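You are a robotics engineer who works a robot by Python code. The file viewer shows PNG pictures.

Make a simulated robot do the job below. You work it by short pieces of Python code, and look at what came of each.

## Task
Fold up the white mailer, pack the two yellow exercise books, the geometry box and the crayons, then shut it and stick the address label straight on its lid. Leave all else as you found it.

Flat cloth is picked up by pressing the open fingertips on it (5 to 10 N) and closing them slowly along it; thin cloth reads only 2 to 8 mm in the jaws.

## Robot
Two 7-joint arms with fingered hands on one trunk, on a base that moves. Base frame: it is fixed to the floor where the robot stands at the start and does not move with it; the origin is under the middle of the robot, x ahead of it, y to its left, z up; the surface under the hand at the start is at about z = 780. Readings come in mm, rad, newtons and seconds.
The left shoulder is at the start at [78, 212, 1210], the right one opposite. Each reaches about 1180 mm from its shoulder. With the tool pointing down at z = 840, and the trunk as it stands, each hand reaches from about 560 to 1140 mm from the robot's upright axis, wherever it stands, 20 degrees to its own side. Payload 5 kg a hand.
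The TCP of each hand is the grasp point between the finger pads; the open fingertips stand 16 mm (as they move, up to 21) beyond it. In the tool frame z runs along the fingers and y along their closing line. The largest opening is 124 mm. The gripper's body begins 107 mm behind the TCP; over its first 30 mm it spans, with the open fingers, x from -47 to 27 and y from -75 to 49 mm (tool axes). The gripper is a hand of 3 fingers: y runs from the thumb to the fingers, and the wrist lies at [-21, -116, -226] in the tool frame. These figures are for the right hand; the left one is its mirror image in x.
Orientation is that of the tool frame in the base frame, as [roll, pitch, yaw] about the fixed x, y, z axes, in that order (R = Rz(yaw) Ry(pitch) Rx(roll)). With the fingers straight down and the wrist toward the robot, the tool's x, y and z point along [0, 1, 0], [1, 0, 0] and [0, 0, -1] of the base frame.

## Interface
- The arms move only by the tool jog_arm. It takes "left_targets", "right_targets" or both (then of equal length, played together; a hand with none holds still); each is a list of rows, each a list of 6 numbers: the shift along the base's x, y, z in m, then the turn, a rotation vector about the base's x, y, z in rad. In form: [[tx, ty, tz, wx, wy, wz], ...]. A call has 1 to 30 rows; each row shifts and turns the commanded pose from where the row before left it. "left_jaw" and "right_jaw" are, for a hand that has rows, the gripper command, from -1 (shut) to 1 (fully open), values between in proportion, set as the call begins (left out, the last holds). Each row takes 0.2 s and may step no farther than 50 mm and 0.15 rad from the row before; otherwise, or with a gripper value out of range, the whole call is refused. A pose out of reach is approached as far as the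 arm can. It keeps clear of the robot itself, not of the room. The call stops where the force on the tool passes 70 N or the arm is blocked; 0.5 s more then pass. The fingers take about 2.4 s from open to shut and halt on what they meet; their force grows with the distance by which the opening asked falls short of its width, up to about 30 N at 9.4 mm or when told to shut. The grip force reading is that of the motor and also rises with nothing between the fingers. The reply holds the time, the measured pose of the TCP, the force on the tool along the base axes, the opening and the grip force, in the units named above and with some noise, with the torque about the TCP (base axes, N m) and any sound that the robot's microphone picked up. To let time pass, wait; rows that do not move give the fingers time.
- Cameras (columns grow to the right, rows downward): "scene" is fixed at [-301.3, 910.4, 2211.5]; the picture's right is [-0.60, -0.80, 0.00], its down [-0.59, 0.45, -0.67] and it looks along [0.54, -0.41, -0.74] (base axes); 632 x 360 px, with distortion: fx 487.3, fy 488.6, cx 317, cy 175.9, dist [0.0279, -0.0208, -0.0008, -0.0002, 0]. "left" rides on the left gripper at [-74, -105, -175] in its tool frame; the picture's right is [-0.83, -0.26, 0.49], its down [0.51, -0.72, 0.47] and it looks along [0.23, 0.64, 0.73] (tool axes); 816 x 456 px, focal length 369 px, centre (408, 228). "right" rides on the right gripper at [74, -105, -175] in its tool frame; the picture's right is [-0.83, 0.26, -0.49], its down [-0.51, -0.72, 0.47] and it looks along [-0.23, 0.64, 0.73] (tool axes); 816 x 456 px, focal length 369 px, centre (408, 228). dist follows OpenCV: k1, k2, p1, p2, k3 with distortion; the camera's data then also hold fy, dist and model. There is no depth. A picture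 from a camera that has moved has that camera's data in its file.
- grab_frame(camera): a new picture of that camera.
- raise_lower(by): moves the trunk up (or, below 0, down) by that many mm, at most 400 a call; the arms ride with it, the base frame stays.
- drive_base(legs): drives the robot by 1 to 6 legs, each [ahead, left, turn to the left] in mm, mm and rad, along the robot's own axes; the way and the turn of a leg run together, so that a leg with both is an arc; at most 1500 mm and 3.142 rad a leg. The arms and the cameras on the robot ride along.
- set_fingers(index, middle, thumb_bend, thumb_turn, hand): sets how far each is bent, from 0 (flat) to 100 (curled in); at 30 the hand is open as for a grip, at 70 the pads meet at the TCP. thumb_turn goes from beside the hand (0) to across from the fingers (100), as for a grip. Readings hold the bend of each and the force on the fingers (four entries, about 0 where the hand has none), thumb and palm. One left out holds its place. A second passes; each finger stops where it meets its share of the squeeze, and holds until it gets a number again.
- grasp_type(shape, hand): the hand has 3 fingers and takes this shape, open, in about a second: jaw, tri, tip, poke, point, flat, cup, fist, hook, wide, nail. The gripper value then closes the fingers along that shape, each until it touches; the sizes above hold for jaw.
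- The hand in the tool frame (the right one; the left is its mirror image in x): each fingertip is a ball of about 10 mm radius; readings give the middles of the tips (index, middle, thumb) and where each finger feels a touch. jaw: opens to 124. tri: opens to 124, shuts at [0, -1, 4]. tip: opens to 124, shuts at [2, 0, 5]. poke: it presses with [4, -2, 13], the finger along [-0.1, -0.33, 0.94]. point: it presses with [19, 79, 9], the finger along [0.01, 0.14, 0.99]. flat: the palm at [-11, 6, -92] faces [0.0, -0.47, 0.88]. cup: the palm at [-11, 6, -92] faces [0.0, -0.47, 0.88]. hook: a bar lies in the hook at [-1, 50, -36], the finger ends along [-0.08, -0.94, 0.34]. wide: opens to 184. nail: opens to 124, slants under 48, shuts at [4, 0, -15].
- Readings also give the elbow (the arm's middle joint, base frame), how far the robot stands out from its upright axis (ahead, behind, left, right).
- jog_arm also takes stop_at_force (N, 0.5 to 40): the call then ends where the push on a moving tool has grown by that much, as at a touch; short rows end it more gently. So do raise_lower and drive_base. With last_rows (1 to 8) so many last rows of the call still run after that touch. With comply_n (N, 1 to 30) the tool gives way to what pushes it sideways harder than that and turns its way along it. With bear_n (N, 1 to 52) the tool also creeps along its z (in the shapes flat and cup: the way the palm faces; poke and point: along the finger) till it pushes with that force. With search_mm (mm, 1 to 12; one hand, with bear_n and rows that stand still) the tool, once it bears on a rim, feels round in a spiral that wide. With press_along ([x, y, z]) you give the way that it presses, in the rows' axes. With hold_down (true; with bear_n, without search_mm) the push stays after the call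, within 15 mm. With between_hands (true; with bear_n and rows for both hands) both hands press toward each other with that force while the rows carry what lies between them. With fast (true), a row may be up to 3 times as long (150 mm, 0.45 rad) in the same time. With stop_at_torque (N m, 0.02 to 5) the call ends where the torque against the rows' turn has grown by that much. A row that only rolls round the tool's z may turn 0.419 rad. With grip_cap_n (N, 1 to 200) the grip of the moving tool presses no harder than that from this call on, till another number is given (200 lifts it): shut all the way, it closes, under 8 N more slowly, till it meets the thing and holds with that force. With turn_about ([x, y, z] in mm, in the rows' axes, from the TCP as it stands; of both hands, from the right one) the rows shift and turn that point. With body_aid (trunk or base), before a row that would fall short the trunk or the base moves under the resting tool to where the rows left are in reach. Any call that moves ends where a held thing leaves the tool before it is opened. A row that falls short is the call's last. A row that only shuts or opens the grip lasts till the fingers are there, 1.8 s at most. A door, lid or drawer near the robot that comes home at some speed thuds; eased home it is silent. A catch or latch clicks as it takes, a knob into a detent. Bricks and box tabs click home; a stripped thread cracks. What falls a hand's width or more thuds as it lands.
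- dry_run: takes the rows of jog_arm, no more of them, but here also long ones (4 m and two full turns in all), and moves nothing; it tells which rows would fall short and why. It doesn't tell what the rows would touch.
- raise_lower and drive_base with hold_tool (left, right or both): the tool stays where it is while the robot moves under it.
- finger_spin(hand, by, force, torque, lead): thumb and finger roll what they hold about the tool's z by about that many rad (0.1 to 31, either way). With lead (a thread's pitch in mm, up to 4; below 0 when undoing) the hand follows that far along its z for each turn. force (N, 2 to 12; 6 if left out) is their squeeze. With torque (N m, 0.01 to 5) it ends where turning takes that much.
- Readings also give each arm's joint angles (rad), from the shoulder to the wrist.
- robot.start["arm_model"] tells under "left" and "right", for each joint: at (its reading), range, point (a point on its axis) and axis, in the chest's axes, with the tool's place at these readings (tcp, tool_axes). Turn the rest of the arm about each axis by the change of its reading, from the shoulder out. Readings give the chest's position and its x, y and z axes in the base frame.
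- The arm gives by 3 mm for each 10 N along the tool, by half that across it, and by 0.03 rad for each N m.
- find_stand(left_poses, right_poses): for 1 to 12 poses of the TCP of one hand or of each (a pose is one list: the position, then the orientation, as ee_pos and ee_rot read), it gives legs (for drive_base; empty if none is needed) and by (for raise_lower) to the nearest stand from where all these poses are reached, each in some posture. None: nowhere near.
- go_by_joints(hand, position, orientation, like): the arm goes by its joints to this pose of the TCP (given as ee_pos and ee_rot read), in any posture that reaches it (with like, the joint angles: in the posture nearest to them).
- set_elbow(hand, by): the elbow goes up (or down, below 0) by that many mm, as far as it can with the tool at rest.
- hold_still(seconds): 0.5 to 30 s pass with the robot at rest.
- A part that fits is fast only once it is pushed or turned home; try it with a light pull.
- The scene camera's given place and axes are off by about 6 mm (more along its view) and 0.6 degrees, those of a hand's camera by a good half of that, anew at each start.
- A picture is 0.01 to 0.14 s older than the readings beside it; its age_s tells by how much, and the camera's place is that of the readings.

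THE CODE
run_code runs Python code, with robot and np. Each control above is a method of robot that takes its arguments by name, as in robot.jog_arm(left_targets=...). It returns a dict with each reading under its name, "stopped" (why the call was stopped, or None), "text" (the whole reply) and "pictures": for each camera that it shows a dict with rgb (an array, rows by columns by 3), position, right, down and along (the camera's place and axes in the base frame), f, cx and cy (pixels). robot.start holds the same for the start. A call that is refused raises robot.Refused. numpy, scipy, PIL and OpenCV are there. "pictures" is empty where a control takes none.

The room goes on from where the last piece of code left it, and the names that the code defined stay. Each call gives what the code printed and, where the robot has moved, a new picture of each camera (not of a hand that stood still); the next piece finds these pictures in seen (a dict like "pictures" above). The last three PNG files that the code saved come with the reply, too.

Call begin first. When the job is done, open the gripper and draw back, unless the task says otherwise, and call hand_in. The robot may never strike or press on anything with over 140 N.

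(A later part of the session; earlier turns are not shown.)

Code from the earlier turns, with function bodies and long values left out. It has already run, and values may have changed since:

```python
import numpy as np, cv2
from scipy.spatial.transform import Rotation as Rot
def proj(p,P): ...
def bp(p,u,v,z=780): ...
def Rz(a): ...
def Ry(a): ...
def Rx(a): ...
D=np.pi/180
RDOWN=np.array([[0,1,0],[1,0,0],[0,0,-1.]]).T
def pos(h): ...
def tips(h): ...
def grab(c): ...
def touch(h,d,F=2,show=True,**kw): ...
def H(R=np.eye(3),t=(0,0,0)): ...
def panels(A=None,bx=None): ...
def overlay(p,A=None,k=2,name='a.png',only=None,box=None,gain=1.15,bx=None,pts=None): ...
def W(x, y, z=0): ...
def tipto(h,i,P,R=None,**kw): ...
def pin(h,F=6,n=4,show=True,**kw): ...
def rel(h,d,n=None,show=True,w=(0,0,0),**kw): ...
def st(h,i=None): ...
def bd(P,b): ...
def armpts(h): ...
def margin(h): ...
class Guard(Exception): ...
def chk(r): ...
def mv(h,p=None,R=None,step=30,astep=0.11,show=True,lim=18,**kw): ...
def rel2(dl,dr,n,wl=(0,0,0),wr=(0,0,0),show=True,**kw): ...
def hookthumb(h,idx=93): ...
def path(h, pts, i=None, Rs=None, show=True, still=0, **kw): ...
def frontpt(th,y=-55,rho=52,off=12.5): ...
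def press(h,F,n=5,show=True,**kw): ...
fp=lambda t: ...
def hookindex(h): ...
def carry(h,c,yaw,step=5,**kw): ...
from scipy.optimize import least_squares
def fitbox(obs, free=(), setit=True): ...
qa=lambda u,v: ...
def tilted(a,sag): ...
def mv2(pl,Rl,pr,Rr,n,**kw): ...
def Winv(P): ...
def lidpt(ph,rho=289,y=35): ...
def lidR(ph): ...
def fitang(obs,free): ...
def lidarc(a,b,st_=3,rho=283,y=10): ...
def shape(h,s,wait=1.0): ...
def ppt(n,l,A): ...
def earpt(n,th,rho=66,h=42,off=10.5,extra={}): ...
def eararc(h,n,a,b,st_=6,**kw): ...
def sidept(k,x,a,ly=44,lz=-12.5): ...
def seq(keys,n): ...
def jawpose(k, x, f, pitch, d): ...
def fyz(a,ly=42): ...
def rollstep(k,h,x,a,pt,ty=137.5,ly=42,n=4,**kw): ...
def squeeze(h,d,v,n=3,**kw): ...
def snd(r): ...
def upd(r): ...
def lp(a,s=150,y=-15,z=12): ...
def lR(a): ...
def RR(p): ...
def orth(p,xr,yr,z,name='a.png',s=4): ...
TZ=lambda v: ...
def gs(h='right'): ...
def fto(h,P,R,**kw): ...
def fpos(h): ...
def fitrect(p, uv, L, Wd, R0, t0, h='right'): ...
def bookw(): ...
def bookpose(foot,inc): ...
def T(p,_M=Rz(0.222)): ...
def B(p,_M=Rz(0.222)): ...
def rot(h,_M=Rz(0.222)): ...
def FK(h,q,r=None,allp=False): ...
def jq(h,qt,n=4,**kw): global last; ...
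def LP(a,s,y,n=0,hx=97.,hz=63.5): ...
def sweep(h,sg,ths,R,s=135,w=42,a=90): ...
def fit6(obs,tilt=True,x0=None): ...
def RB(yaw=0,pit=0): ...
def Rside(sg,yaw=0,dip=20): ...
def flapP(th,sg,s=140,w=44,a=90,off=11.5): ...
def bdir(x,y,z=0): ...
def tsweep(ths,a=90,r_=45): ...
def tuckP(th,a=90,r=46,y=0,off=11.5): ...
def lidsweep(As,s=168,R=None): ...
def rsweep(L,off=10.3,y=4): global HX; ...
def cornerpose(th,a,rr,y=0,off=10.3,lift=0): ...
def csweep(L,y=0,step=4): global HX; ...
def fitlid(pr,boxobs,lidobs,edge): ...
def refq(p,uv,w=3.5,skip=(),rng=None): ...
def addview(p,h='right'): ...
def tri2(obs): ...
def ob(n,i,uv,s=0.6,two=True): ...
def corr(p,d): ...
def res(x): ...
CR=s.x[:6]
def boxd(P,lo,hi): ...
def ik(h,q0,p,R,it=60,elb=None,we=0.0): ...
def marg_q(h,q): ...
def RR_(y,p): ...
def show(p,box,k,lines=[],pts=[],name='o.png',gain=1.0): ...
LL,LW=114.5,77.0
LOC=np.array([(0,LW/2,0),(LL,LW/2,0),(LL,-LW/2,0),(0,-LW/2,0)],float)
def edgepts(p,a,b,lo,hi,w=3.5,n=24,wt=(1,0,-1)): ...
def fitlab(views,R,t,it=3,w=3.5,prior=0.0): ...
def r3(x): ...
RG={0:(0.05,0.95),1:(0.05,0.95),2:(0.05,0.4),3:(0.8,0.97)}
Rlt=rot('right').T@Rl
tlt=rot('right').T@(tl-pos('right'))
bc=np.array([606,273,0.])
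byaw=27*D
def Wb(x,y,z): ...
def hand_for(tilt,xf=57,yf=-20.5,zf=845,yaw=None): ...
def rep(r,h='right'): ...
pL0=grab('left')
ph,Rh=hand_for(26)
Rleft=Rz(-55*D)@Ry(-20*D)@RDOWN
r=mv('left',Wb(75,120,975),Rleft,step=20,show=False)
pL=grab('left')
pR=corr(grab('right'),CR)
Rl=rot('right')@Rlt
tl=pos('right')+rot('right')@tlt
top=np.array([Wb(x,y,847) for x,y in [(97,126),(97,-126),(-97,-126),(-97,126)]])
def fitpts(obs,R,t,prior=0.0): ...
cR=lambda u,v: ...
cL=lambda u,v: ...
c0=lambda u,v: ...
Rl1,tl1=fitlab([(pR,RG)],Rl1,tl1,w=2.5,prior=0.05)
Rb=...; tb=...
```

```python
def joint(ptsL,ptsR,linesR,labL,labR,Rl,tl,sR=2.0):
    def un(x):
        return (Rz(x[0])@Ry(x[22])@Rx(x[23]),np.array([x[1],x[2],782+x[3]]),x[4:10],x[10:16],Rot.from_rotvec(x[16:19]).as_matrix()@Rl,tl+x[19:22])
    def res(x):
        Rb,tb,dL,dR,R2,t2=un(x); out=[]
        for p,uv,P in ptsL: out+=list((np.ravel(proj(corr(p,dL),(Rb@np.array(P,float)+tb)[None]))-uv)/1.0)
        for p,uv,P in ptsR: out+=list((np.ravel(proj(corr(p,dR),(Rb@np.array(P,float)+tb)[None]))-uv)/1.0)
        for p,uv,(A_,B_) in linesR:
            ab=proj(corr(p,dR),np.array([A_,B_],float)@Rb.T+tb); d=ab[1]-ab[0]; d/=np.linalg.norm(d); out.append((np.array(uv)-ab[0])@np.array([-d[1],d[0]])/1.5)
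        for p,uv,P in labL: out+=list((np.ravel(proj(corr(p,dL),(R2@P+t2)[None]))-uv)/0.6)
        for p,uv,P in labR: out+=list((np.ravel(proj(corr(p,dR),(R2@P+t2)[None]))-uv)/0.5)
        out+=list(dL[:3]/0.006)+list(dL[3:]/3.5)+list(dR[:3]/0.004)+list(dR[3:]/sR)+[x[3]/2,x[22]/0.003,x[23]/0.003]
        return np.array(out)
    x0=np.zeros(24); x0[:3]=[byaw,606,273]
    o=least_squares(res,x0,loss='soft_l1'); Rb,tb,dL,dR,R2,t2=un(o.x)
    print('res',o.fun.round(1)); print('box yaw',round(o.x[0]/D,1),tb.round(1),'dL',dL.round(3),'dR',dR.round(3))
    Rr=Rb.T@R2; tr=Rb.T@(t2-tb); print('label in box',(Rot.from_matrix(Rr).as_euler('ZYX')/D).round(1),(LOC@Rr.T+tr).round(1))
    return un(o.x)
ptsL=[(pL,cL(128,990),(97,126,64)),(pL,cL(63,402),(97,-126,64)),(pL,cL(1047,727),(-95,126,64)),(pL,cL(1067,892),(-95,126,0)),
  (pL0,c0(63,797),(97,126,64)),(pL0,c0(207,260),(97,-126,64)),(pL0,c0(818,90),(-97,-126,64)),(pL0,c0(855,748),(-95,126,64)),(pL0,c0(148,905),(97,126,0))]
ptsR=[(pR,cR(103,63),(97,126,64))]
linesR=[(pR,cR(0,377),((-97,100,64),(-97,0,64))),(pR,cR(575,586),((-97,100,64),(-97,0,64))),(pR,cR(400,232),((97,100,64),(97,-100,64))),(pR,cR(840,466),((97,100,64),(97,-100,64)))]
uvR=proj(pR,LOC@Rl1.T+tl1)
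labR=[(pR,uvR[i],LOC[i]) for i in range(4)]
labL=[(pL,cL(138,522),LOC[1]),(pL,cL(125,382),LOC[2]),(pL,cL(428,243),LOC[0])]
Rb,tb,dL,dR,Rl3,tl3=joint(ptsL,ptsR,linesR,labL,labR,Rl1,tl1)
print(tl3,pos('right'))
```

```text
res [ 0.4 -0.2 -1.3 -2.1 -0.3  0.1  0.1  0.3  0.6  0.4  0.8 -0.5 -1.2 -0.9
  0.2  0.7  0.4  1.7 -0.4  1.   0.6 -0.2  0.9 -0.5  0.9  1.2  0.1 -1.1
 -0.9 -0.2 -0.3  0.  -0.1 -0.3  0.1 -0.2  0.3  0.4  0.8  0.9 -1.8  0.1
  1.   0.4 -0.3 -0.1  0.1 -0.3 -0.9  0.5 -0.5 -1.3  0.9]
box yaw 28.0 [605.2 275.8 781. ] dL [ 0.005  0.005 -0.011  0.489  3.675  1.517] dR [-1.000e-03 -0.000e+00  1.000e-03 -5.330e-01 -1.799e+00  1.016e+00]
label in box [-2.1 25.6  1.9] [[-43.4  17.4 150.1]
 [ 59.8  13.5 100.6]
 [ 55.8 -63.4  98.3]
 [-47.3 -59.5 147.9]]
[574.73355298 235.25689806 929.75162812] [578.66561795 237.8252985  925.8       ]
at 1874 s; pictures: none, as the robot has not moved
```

```python
pLc=corr(pL,dL); pRc=corr(pR,dR)
for nm,a,b in [('IP',cL(478,243),cR(1020,245)),('MCP',cL(662,208),cR(1092,238))]:
    P=tri2([(pLc,a),(pRc,b)]); P=np.array(P[0]) if isinstance(P,tuple) else np.array(P)
    print(nm,P.round(1),'tool',(rot('right').T@(P-pos('right'))).round(1),'box',(Rb.T@(P-tb)).round(1))
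print('tips',(Rb.T@(tips('right')-tb).T).T.round(1))
bc=np.array([605.2,275.3,0.]); byaw=27.9*D
Rlt=rot('right').T@Rl3; tlt=rot('right').T@(tl3-pos('right')); print(Rlt.round(3),tlt.round(1))
for tilt in (26,22,18):
    ph,Rh=hand_for(tilt,xf=56); print(tilt,ph.round(1))
```

```text
IP [555.5 246.7 910.4] tool [ 12.7 -20.6 -16.3] box [-57.1  -2.  129.6]
MCP [513.9 246.8 909.7] tool [ 17.2 -34.4 -55.2] box [-93.7  17.6 129. ]
tips [[-31.  -15.3 148.9]
 [-40.7 -36.9 150.8]
 [-41.1 -21.7 134.5]]
[[ 0.352  0.936  0.018]
 [-0.094  0.016  0.995]
 [ 0.931 -0.353  0.094]] [-2.6  2.1 -5.2]
26 [577.2 237.9 891.2]
22 [574.5 236.5 884.2]
18 [572.3 235.3 877. ]
at 1874 s; pictures: none, as the robot has not moved
```

```python
ph,Rh=hand_for(24,xf=56,zf=855)
r=mv('right',ph+[0,0,15],Rh,step=4,astep=0.02,show=False,stop_at_force=2); rep(r)
r=mv('right',ph,Rh,step=3,astep=0.02,show=False,stop_at_force=2); rep(r)
r=mv('left',Wb(70,45,925),Rleft,step=15,show=False); rep(r,'left')
print(ph, Rot.from_matrix(rot('right')@Rh.T).as_rotvec()/D)
def look(k=3,boxL=(400,60,816,456)):
    global pL,pR,Rl,tl
    pL=corr(grab('left'),dL); pR=corr(corr(grab('right'),CR),dR)
    Rl=rot('right')@Rlt; tl=pos('right')+rot('right')@tlt
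    top=np.array([Wb(x,y,845) for x,y in [(97,126),(97,-126),(-97,-126),(-97,126)]])
    tgt=np.array([Wb(x,y,844) for x,y in [(56,18),(56,-59),(-58.5,-59),(-58.5,18)]])
    show(pL,boxL,k,[LOC@Rl.T+tl,top,tgt],[],gain=1.3)
    show(pR,(100,200,470,456),3,[LOC@Rl.T+tl],[],gain=1.3,name='o2.png')
look()
```

```text
None [576. 238. 913.] [0.534, 0.311, -0.344, 2.182, -0.956, -0.314, 1.011] elb [-32. -14. 704.] m 66 table [-0.3  0.3 -0.3] [3.4, 1.9, 0.1, 0.1, 5.2, 0.0]
None [578. 235. 898.] [0.515, 0.29, -0.33, 2.159, -1.031, -0.276, 1.072] elb [-44.  -8. 702.] m 54 table [-0.5 -0.5 -0.2] [3.6, 1.8, 0.0, 0.0, 5.4, 0.0]
None [648. 347. 926.] [1.536, 0.703, -0.916, 1.838, 1.229, -0.904, -0.049] elb [275. 830. 968.] m 163 table [-0.8 -0.   0.1] [0.1, 0.1, 0.0, 0.1, 0.0, 0.1]
[575.78660253 237.13452031 897.71805167] [ 0.0337923  -0.19931303 -0.15886668]
at 1879 s; pictures: scene, right, left, o.png, o2.png
```

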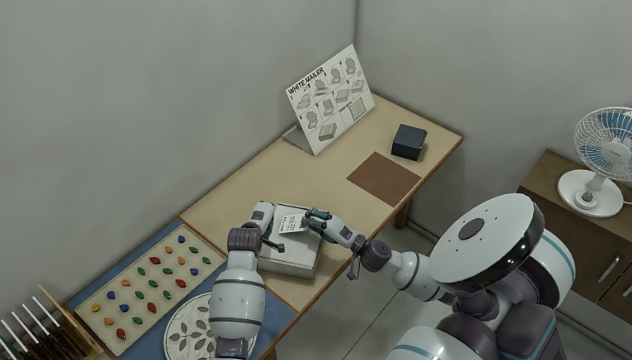

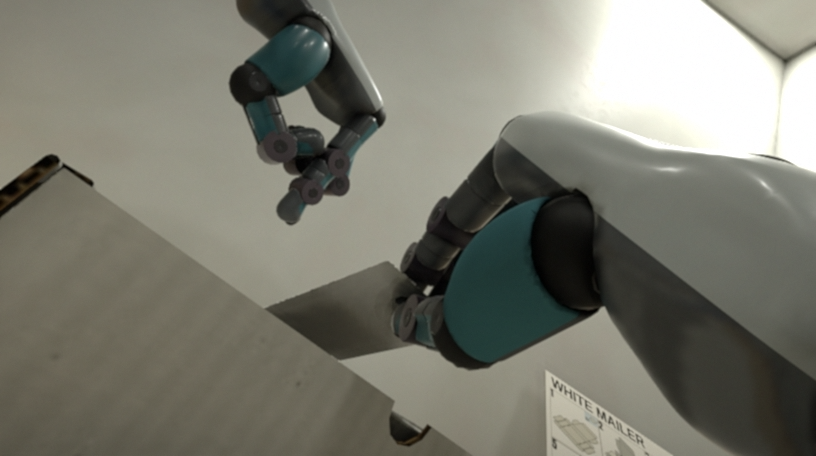

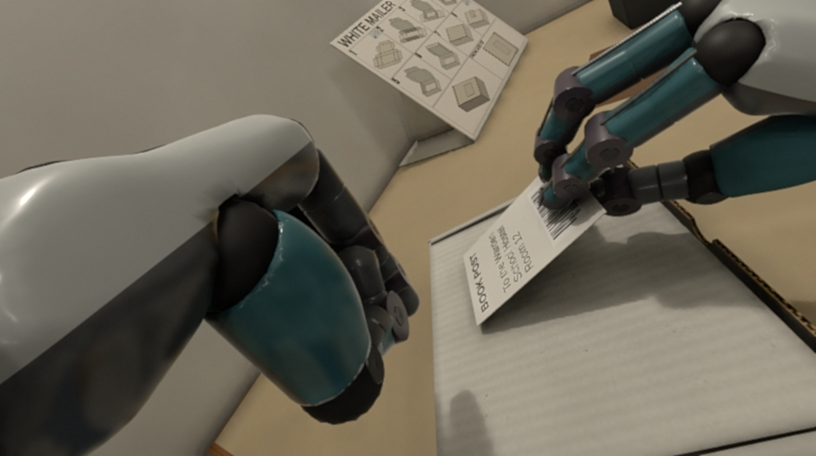

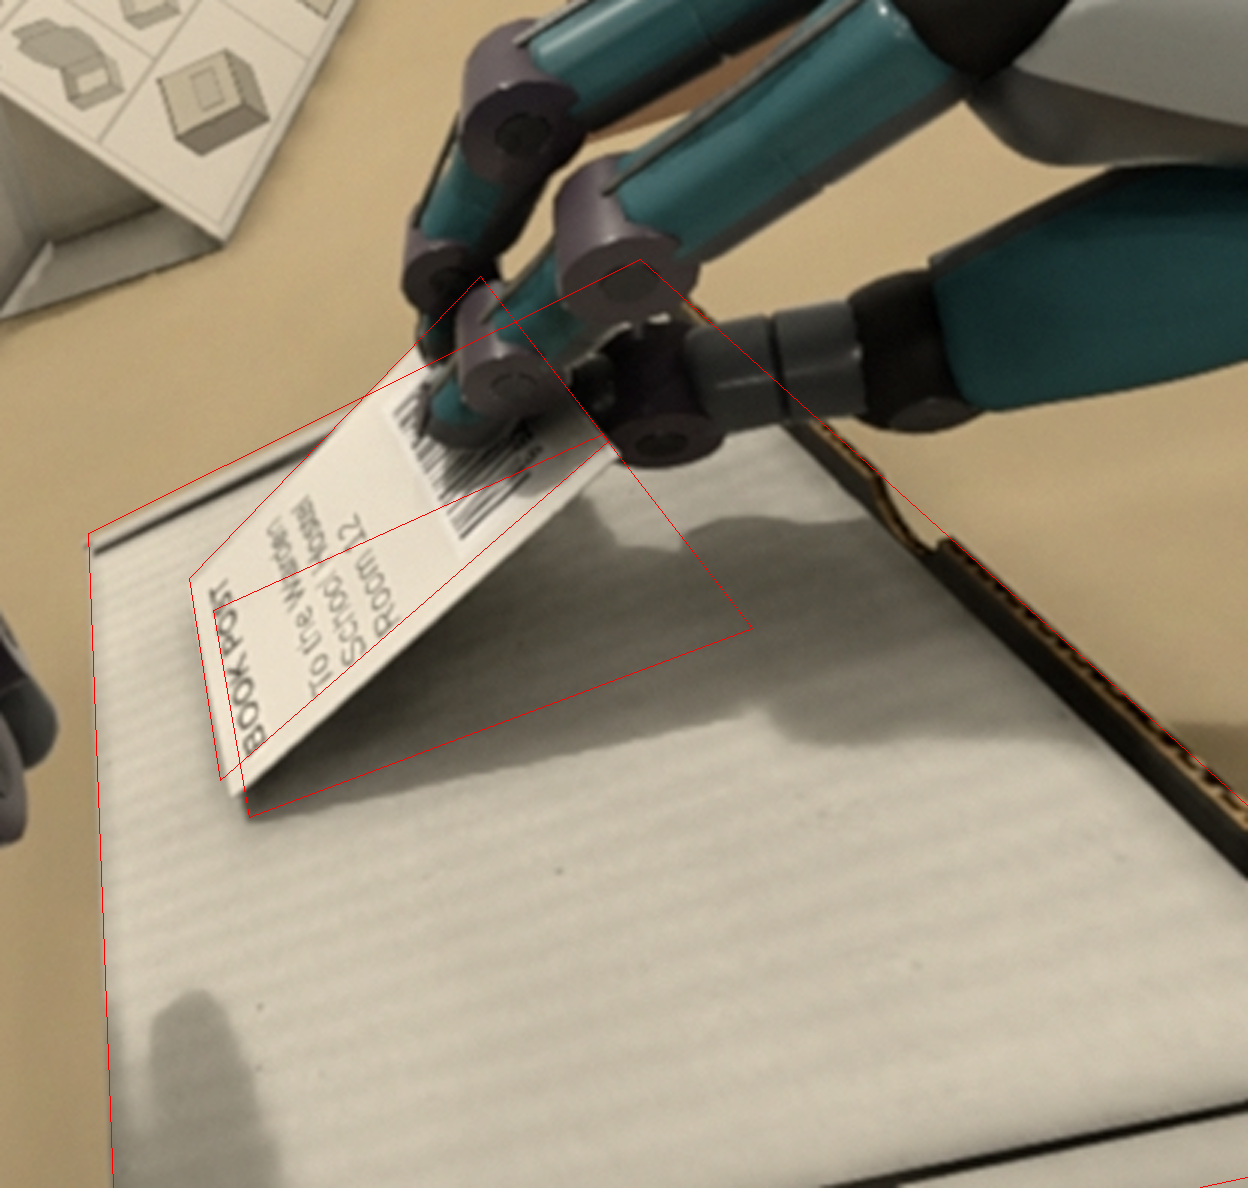

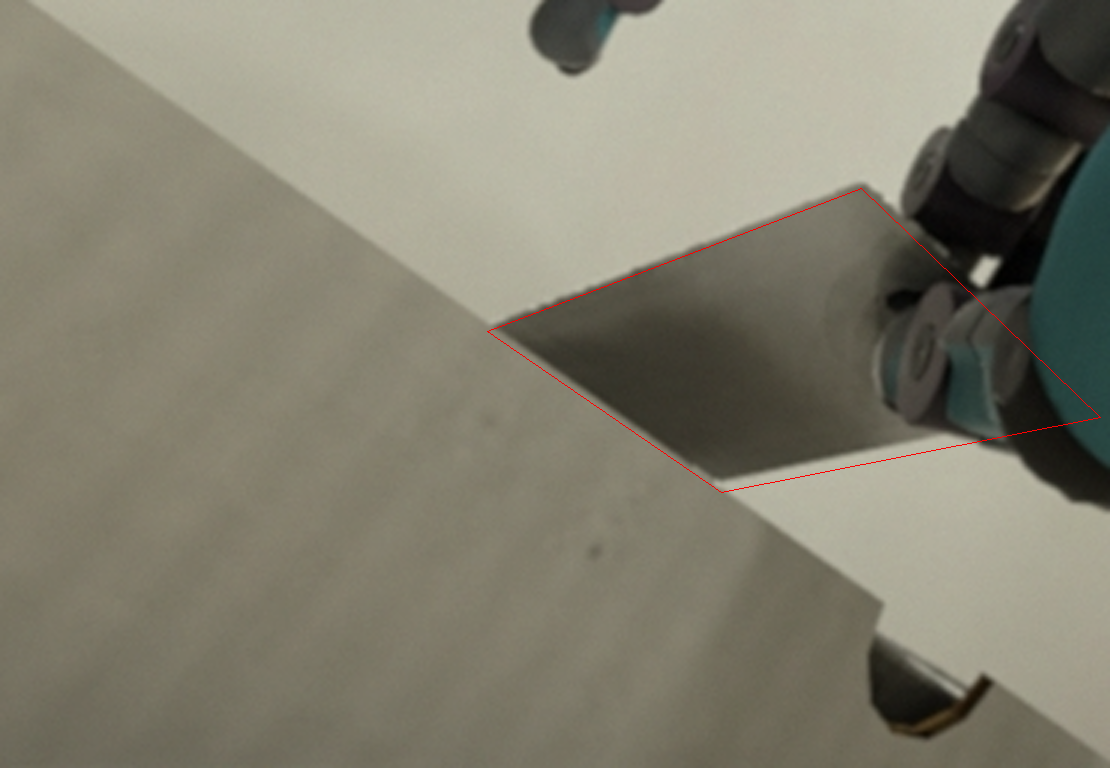

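```python
rel('right',(0,0,4),n=2,show=False)
r=upd(robot.set_elbow(hand='right',by=90)); rep(r)
r=upd(robot.hold_still(seconds=0.5)); rep(r)
look()
show(pL,(410,150,700,400),4,[],[],gain=1.3,name='o3.png')
```

```text
None [576. 237. 901.] [0.778, 0.686, -0.738, 2.168, -1.182, -0.717, 1.496] elb [  58. -168.  796.] m 58 table [ 0.5 -0.1  0. ] [3.7, 1.5, 0.1, 0.0, 5.2, 0.1]
None [577. 237. 901.] [0.778, 0.686, -0.737, 2.168, -1.176, -0.717, 1.492] elb [  57. -167.  798.] m 59 table [-0.2  0.4  0.4] [3.7, 1.5, 0.0, 0.0, 5.2, 0.1]
at 1882 s; pictures: scene, right, o.png, o2.png, o3.png
```

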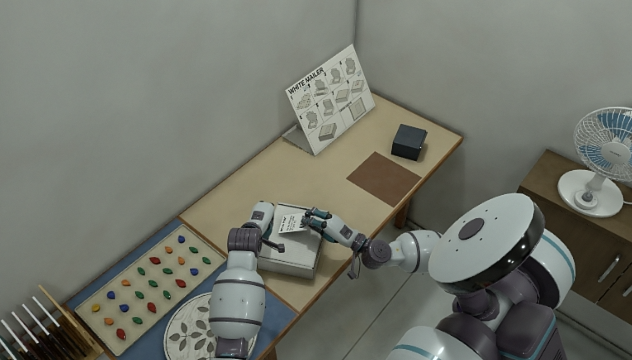

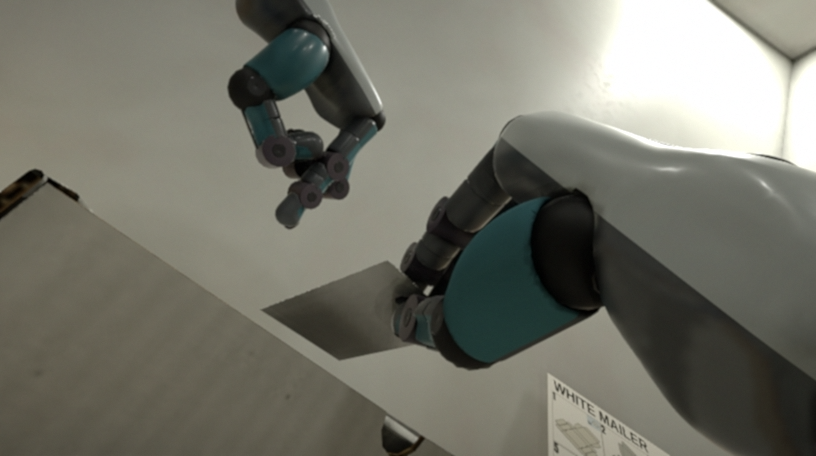

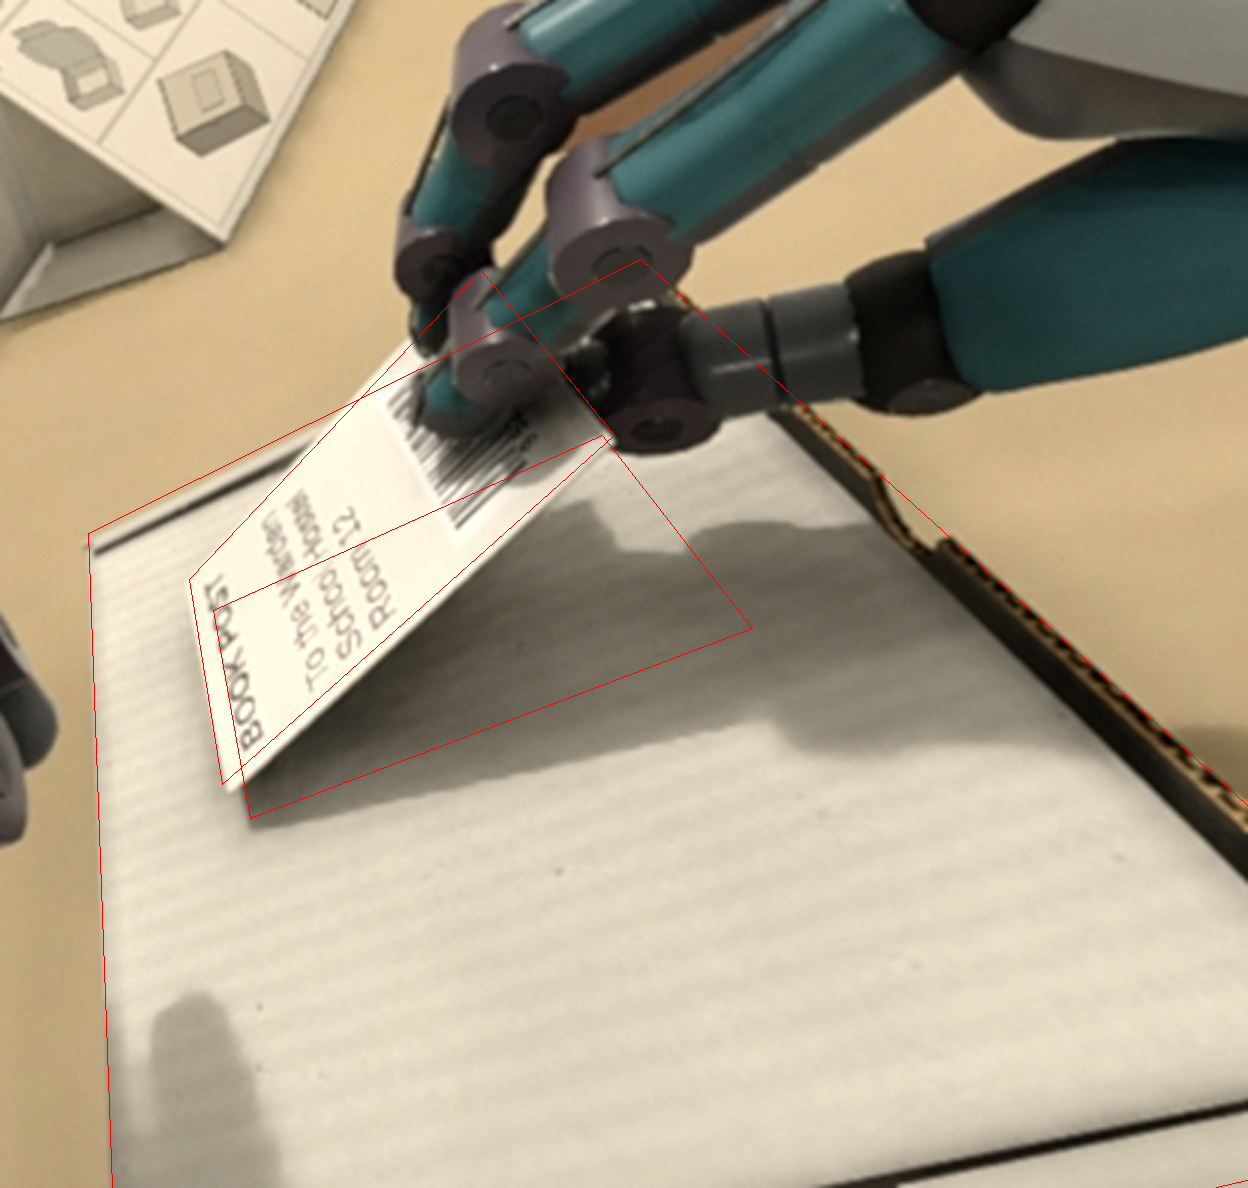

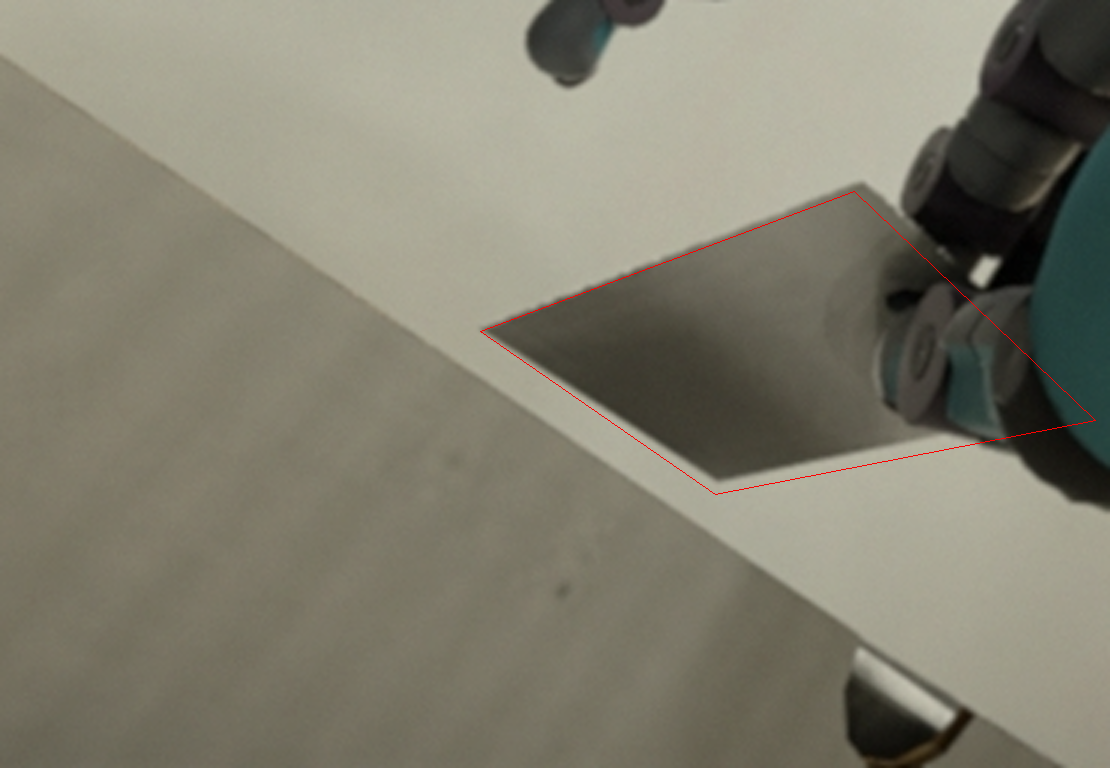

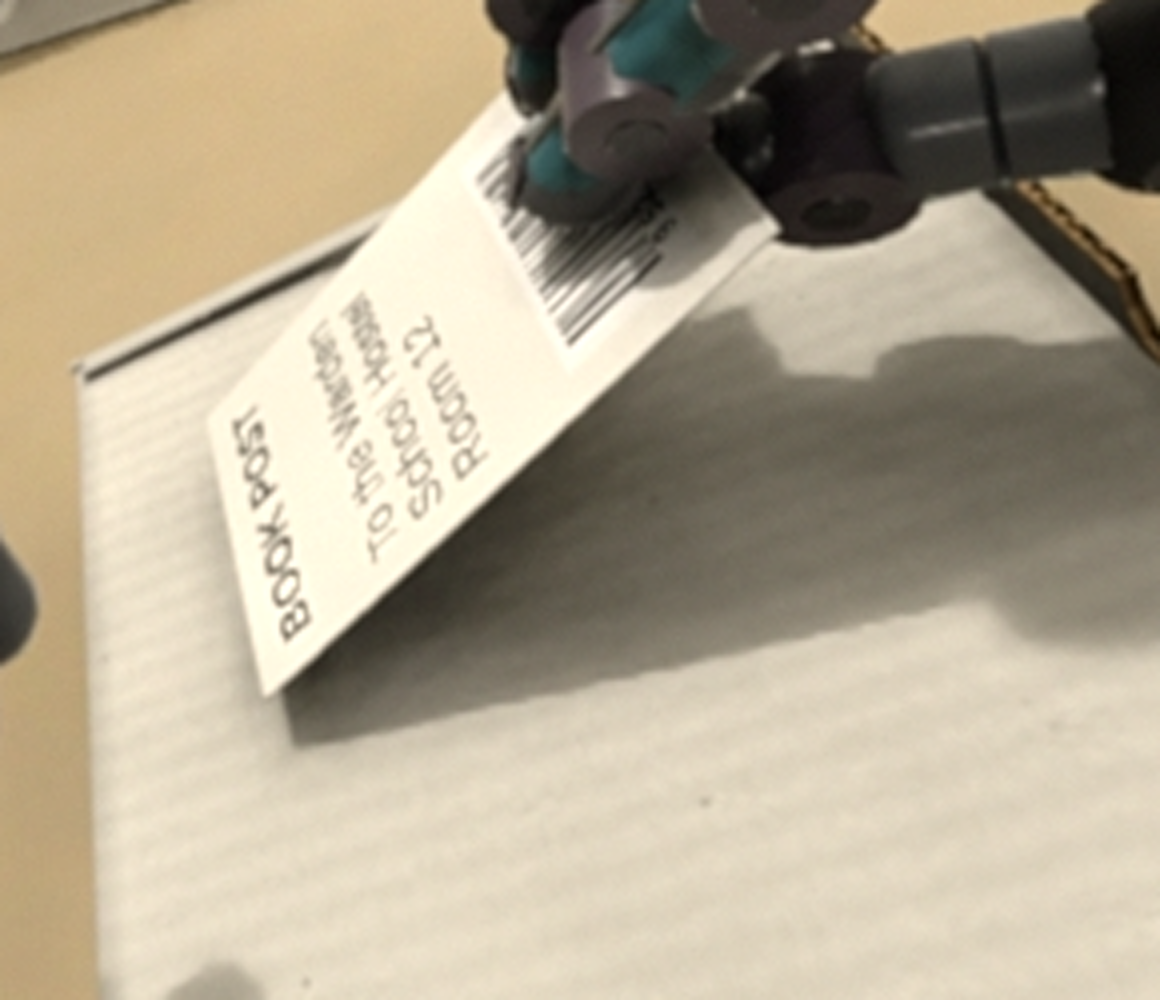

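```python
Rl4,tl4=fitlab([(pR,RG)],Rl,tl,w=4,prior=0.05)
Rl5,tl5=fitlab([(pL,{0:(0.05,0.95),1:(0.05,0.95),2:(0.05,0.65),3:(0.75,0.97)})],Rl,tl,w=3.5,prior=0.05)
Rl6,tl6=fitlab([(pR,RG),(pL,{0:(0.05,0.95),1:(0.05,0.95),2:(0.05,0.65),3:(0.75,0.97)})],Rl4,tl4,w=3,prior=0.05)
# box edge directions from the left picture
c3=lambda u,v:np.array((400+u/3-.5,60+v/3-.5))
def edir(p,a,b,z,w=3):
    e=edgepts(p,np.array(a,float),np.array(b,float),0,1,w,40); P=np.array([bp(p,u,v,z) for u,v in e])[:,:2]
    for it in range(3):
        m=P.mean(0); Vt=np.linalg.svd(P-m)[2]; d=np.abs((P-m)@Vt[1]); P=P[d<=max(0.3,2*np.median(d))]
    a_=np.arctan2(Vt[0][1],Vt[0][0])/D
    return round(a_%90,1),(Rz(-byaw)[:2,:2]@(m-bc[:2])).round(1),len(P)
print('hinge',edir(pL,c3(90,580),c3(110,1170),845))
print('front',edir(pL,c3(960,548),c3(1240,800),845,2))
print('right gap',edir(pL,c3(105,552),c3(290,460),844,1.5))
print('left gap',edir(pL,c3(900,1172),c3(1240,1103),845,1.5))
for R_,t_ in ((Rl4,tl4),(Rl5,tl5),(Rl6,tl6)):
    print(((LOC@R_.T+t_-bc)@Rz(byaw)).round(1).tolist())
```

```text
rms 0.38 n [24, 24, 24, 23] yaw,pitch,roll [28.6 25.4 -2.3] near mid [573.  234.2 908.8]
rms 0.18 n [24, 24, 22, 24] yaw,pitch,roll [28.3 25.6 -2.4] near mid [572.5 237.4 907.4]
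rms 0.48 n [24, 24, 24, 24, 5, 24, 8, 3] yaw,pitch,roll [28.6 25.5 -2.2] near mid [573.7 234.1 909.1]
hinge (np.float64(27.8), array([97.1,  1.1]), 34)
front (np.float64(27.7), array([-97. ,  48.9]), 35)
right gap (np.float64(26.9), array([  65.8, -110.8]), 28)
left gap (np.float64(27.2), array([-50.3, 117.5]), 40)
[[-48.9, 17.2, 907.4], [54.6, 18.4, 858.3], [56.8, -58.6, 861.1], [-46.6, -59.7, 910.2]]
[[-47.6, 20.3, 905.9], [55.6, 21.0, 856.4], [57.5, -56.0, 859.3], [-45.7, -56.6, 908.8]]
[[-48.3, 16.8, 907.8], [55.0, 18.1, 858.4], [57.3, -58.8, 861.1], [-46.0, -60.2, 910.4]]
at 1882 s; pictures: none, as the robot has not moved
```

```python
byaw=27.7*D
Rlt=rot('right').T@Rl6; tlt=rot('right').T@(tl6-pos('right'))
Rt_=Rz(byaw)@Ry(25*D)@Rx(-0.5*D); tt_=Wb(56,-20.5,850)-Rt_@np.array([LL,0,0]); Rh=Rt_@Rlt.T; ph=tt_-Rh@tlt
print(ph,pos('right'))
r=mv('right',ph,Rh,step=2,astep=0.01,show=False,stop_at_force=1.5); rep(r)
r=upd(robot.hold_still(seconds=0.5)); rep(r); print(T(r['right_mean force']))
look()
ELAB={0:(0.05,0.95),1:(0.05,0.95),2:(0.05,0.65),3:(0.75,0.97)}
Rl5,tl5=fitlab([(pL,ELAB)],Rl,tl,w=3.5,prior=0.05); print(((LOC@Rl5.T+tl5-bc)@Rz(byaw)).round(1).tolist())
show(pL,(410,150,700,400),4,[],[],gain=1.2,name='o2.png')
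```

```text
[575.3488605  238.00589323 890.45497798] [576.5260105  236.97554561 901.1       ]
None [576. 237. 890.] [0.752, 0.651, -0.731, 2.149, -1.223, -0.74, 1.522] elb [  50. -155.  783.] m 52 table [-0.   0.4 -0.2] [3.7, 1.6, 0.0, 0.1, 5.2, 0.0]
None [576. 237. 890.] [0.752, 0.651, -0.731, 2.149, -1.222, -0.74, 1.522] elb [  50. -155.  783.] m 52 table [-0.1 -0.3 -0.5] [3.7, 1.5, 0.0, 0.1, 5.1, 0.1]
[ 0.14913488  0.16111731 -0.14      ]
rms 0.63 n [11, 23, 16, 21] yaw,pitch,roll [26.8 25.4 -1.2] near mid [574.5 232.7 897.4]
[[-46.8, 15.0, 896.7], [56.6, 13.4, 847.5], [56.1, -63.6, 849.0], [-47.3, -62.0, 898.2]]
at 1884 s; pictures: scene, right, o.png, o2.png
```

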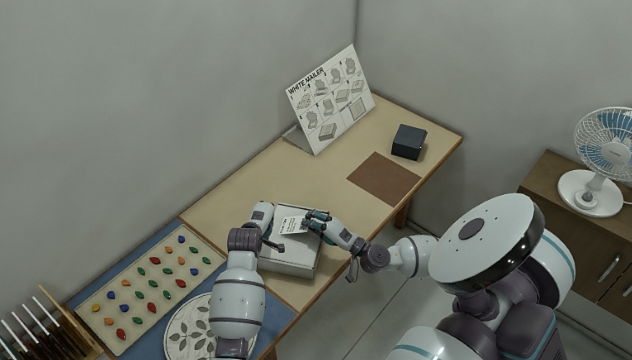

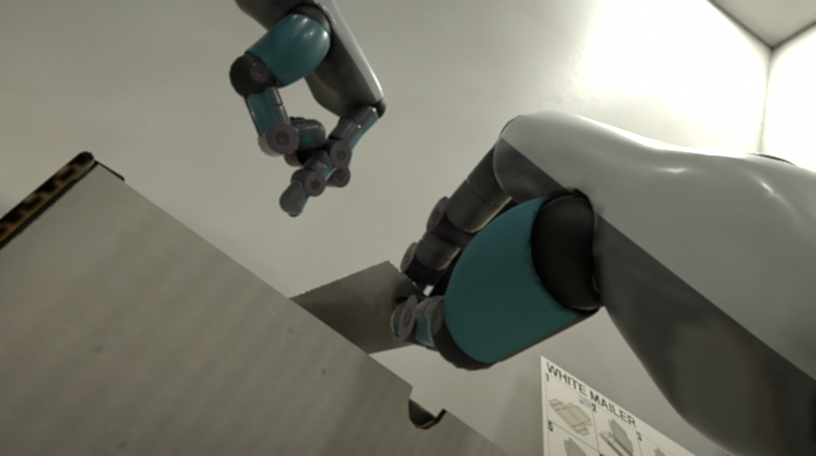

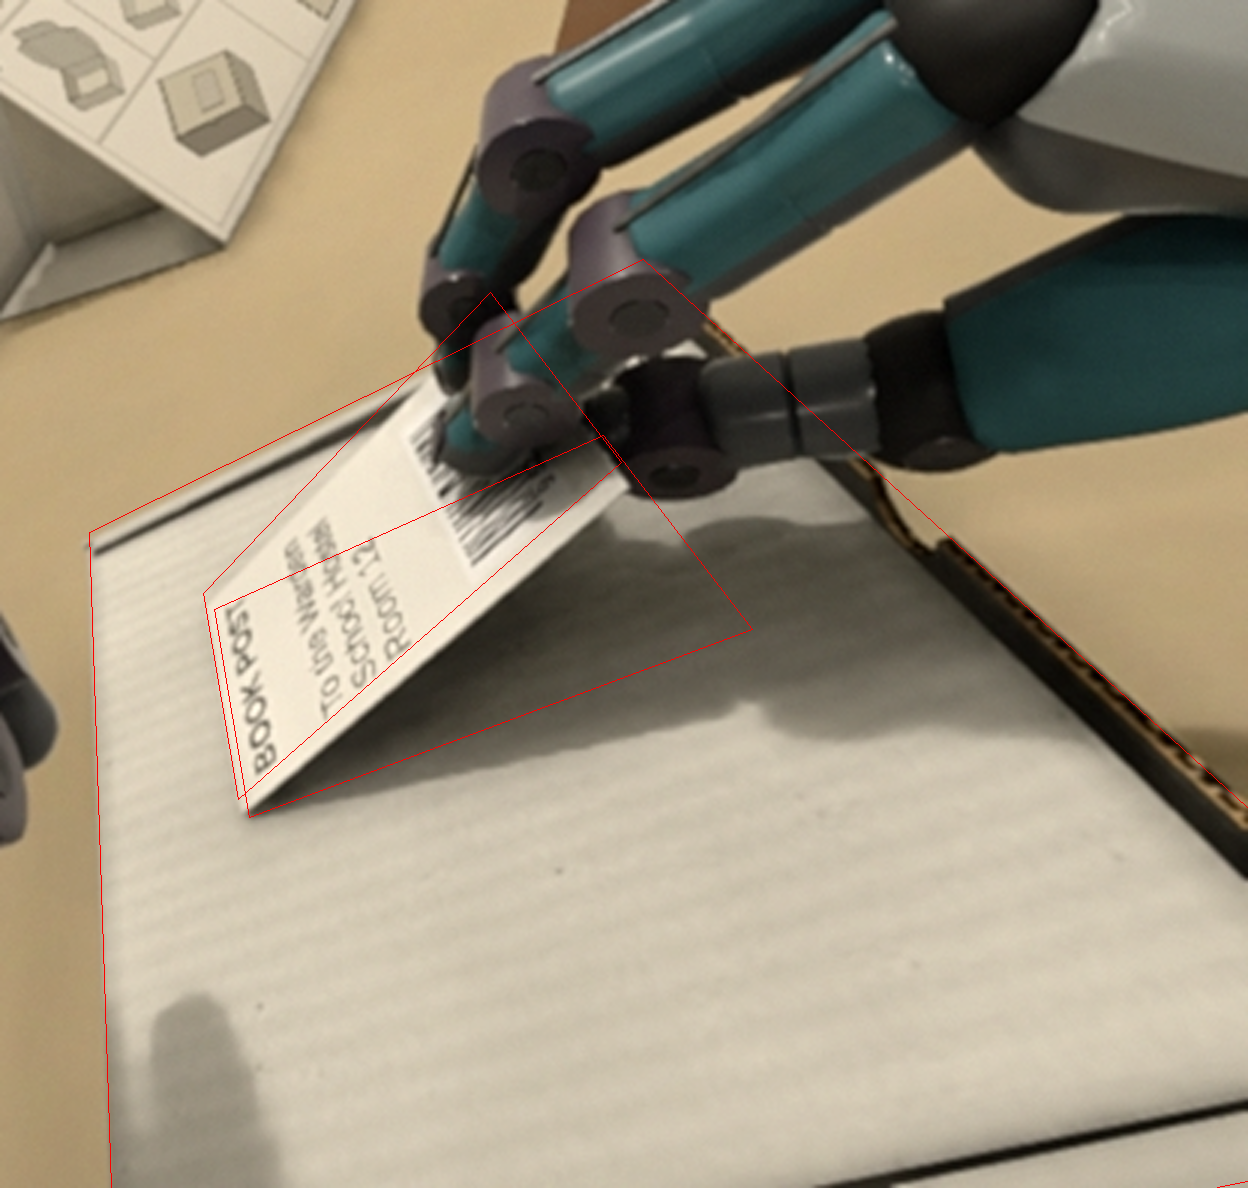

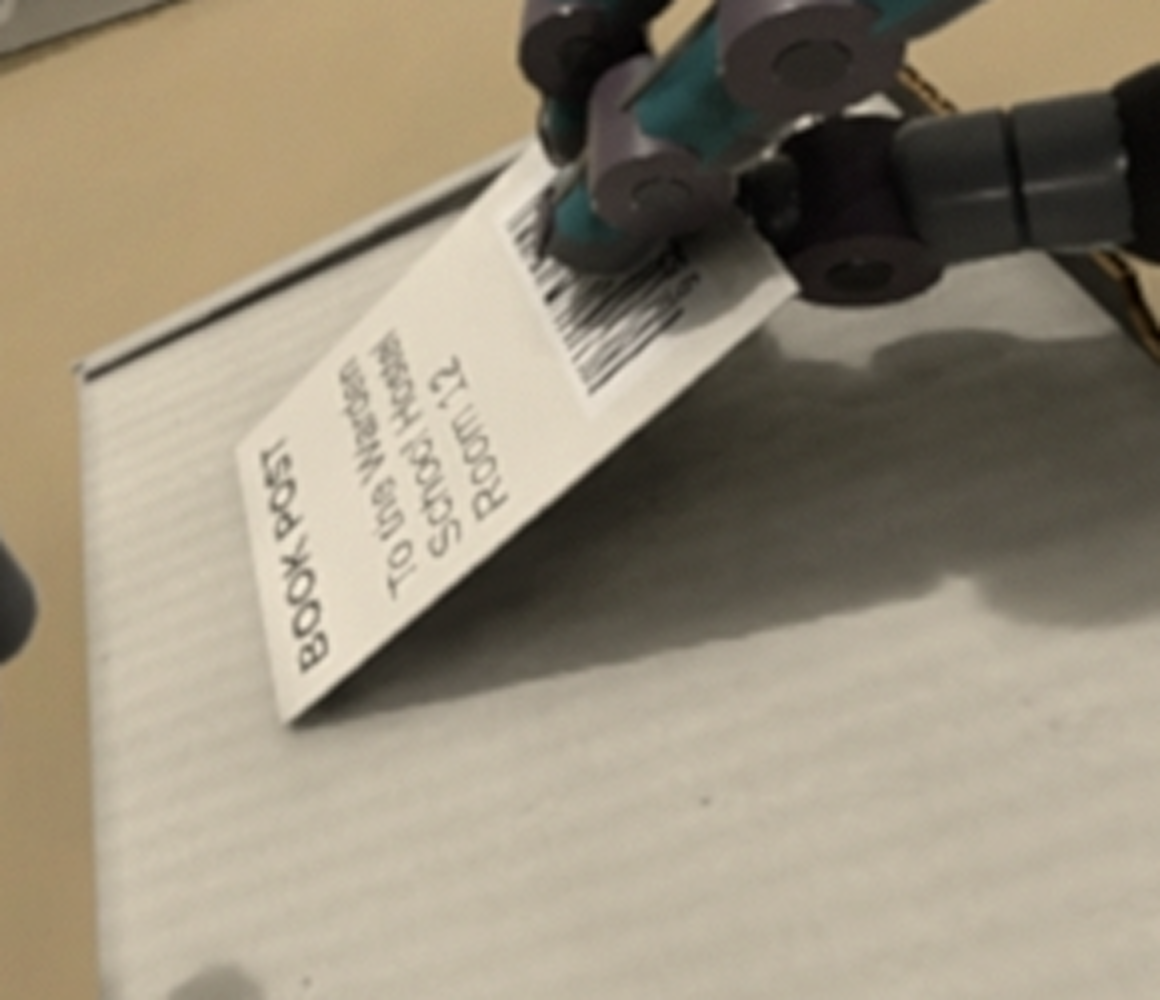

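```python
c4=lambda u,v:np.array((410+u/4-.5,150+v/4-.5))
Rl5,tl5=fitpts([(pL,c4(287,724),LOC[1]),(pL,c4(238,455),LOC[2]),(pL,c4(800,288),LOC[0])],Rl,tl,0.02)
Rl5,tl5=fitlab([(pL,ELAB)],Rl5,tl5,w=2.2,prior=0.05); print(((LOC@Rl5.T+tl5-bc)@Rz(byaw)).round(1).tolist())
r=touch('right',(0,0,-2.5),F=1.5)
r=tipto('left',0,Wb(52,-20.5,885),Rleft,step=10,show=False); rep(r,'left')
r=upd(robot.hold_still(seconds=0.5)); print(((tips('left')-bc)@Rz(byaw)).round(1))
look(boxL=(330,100,746,456))
print(np.round(proj(pL,tips('left')[:1])))
show(pR,(250,200,470,400),4,[LOC@Rl.T+tl],[tips('left')[0]],gain=1.3,name='o2.png')
```

```text
res [-0.   0.   0.  -0.  -0.  -0.   0.  -0.  -0.2]
[28.9 23.3  0.8] [574.7 231.3 888.2]
rms 0.22 n [24, 24, 23, 24] yaw,pitch,roll [27.2 24.7 -0.6] near mid [571.6 237.7 895.2]
[[-47.1, 20.8, 894.8], [56.9, 19.9, 846.9], [56.6, -57.1, 847.6], [-47.4, -56.2, 895.6]]
t=1885.1 stopped=None
 right: p=[576.4 237.7 887.1] rv=[ -0.5 -73.    9.5] F=[-0.7 -1.   0.1] w=0.1 gf=6.6 ff=[3.9, 1.4, 0.0, 0.1, 5.2, 0.1] elb=[  47. -154.  784.]
  ! right_touch: [[7.5, -0.7, 4.5], [-14.7, 0.1, 3.2], [1.4, -1.1, 4.1]]
None [662. 285. 889.] [1.532, 0.586, -0.977, 1.765, 1.108, -0.873, 0.009] elb [301. 781. 949.] m 132 table [-0.5 -0.1 -0.6] [0.0, 0.1, 0.0, 0.2, 0.0, 0.0]
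[[ 51.  -21.3 885.9]
 [ 64.1   5.5 940.4]
 [ 43.1   1.1 934.7]]
[[409. 293.]]
at 1888 s; pictures: scene, left, o.png, o2.png
```

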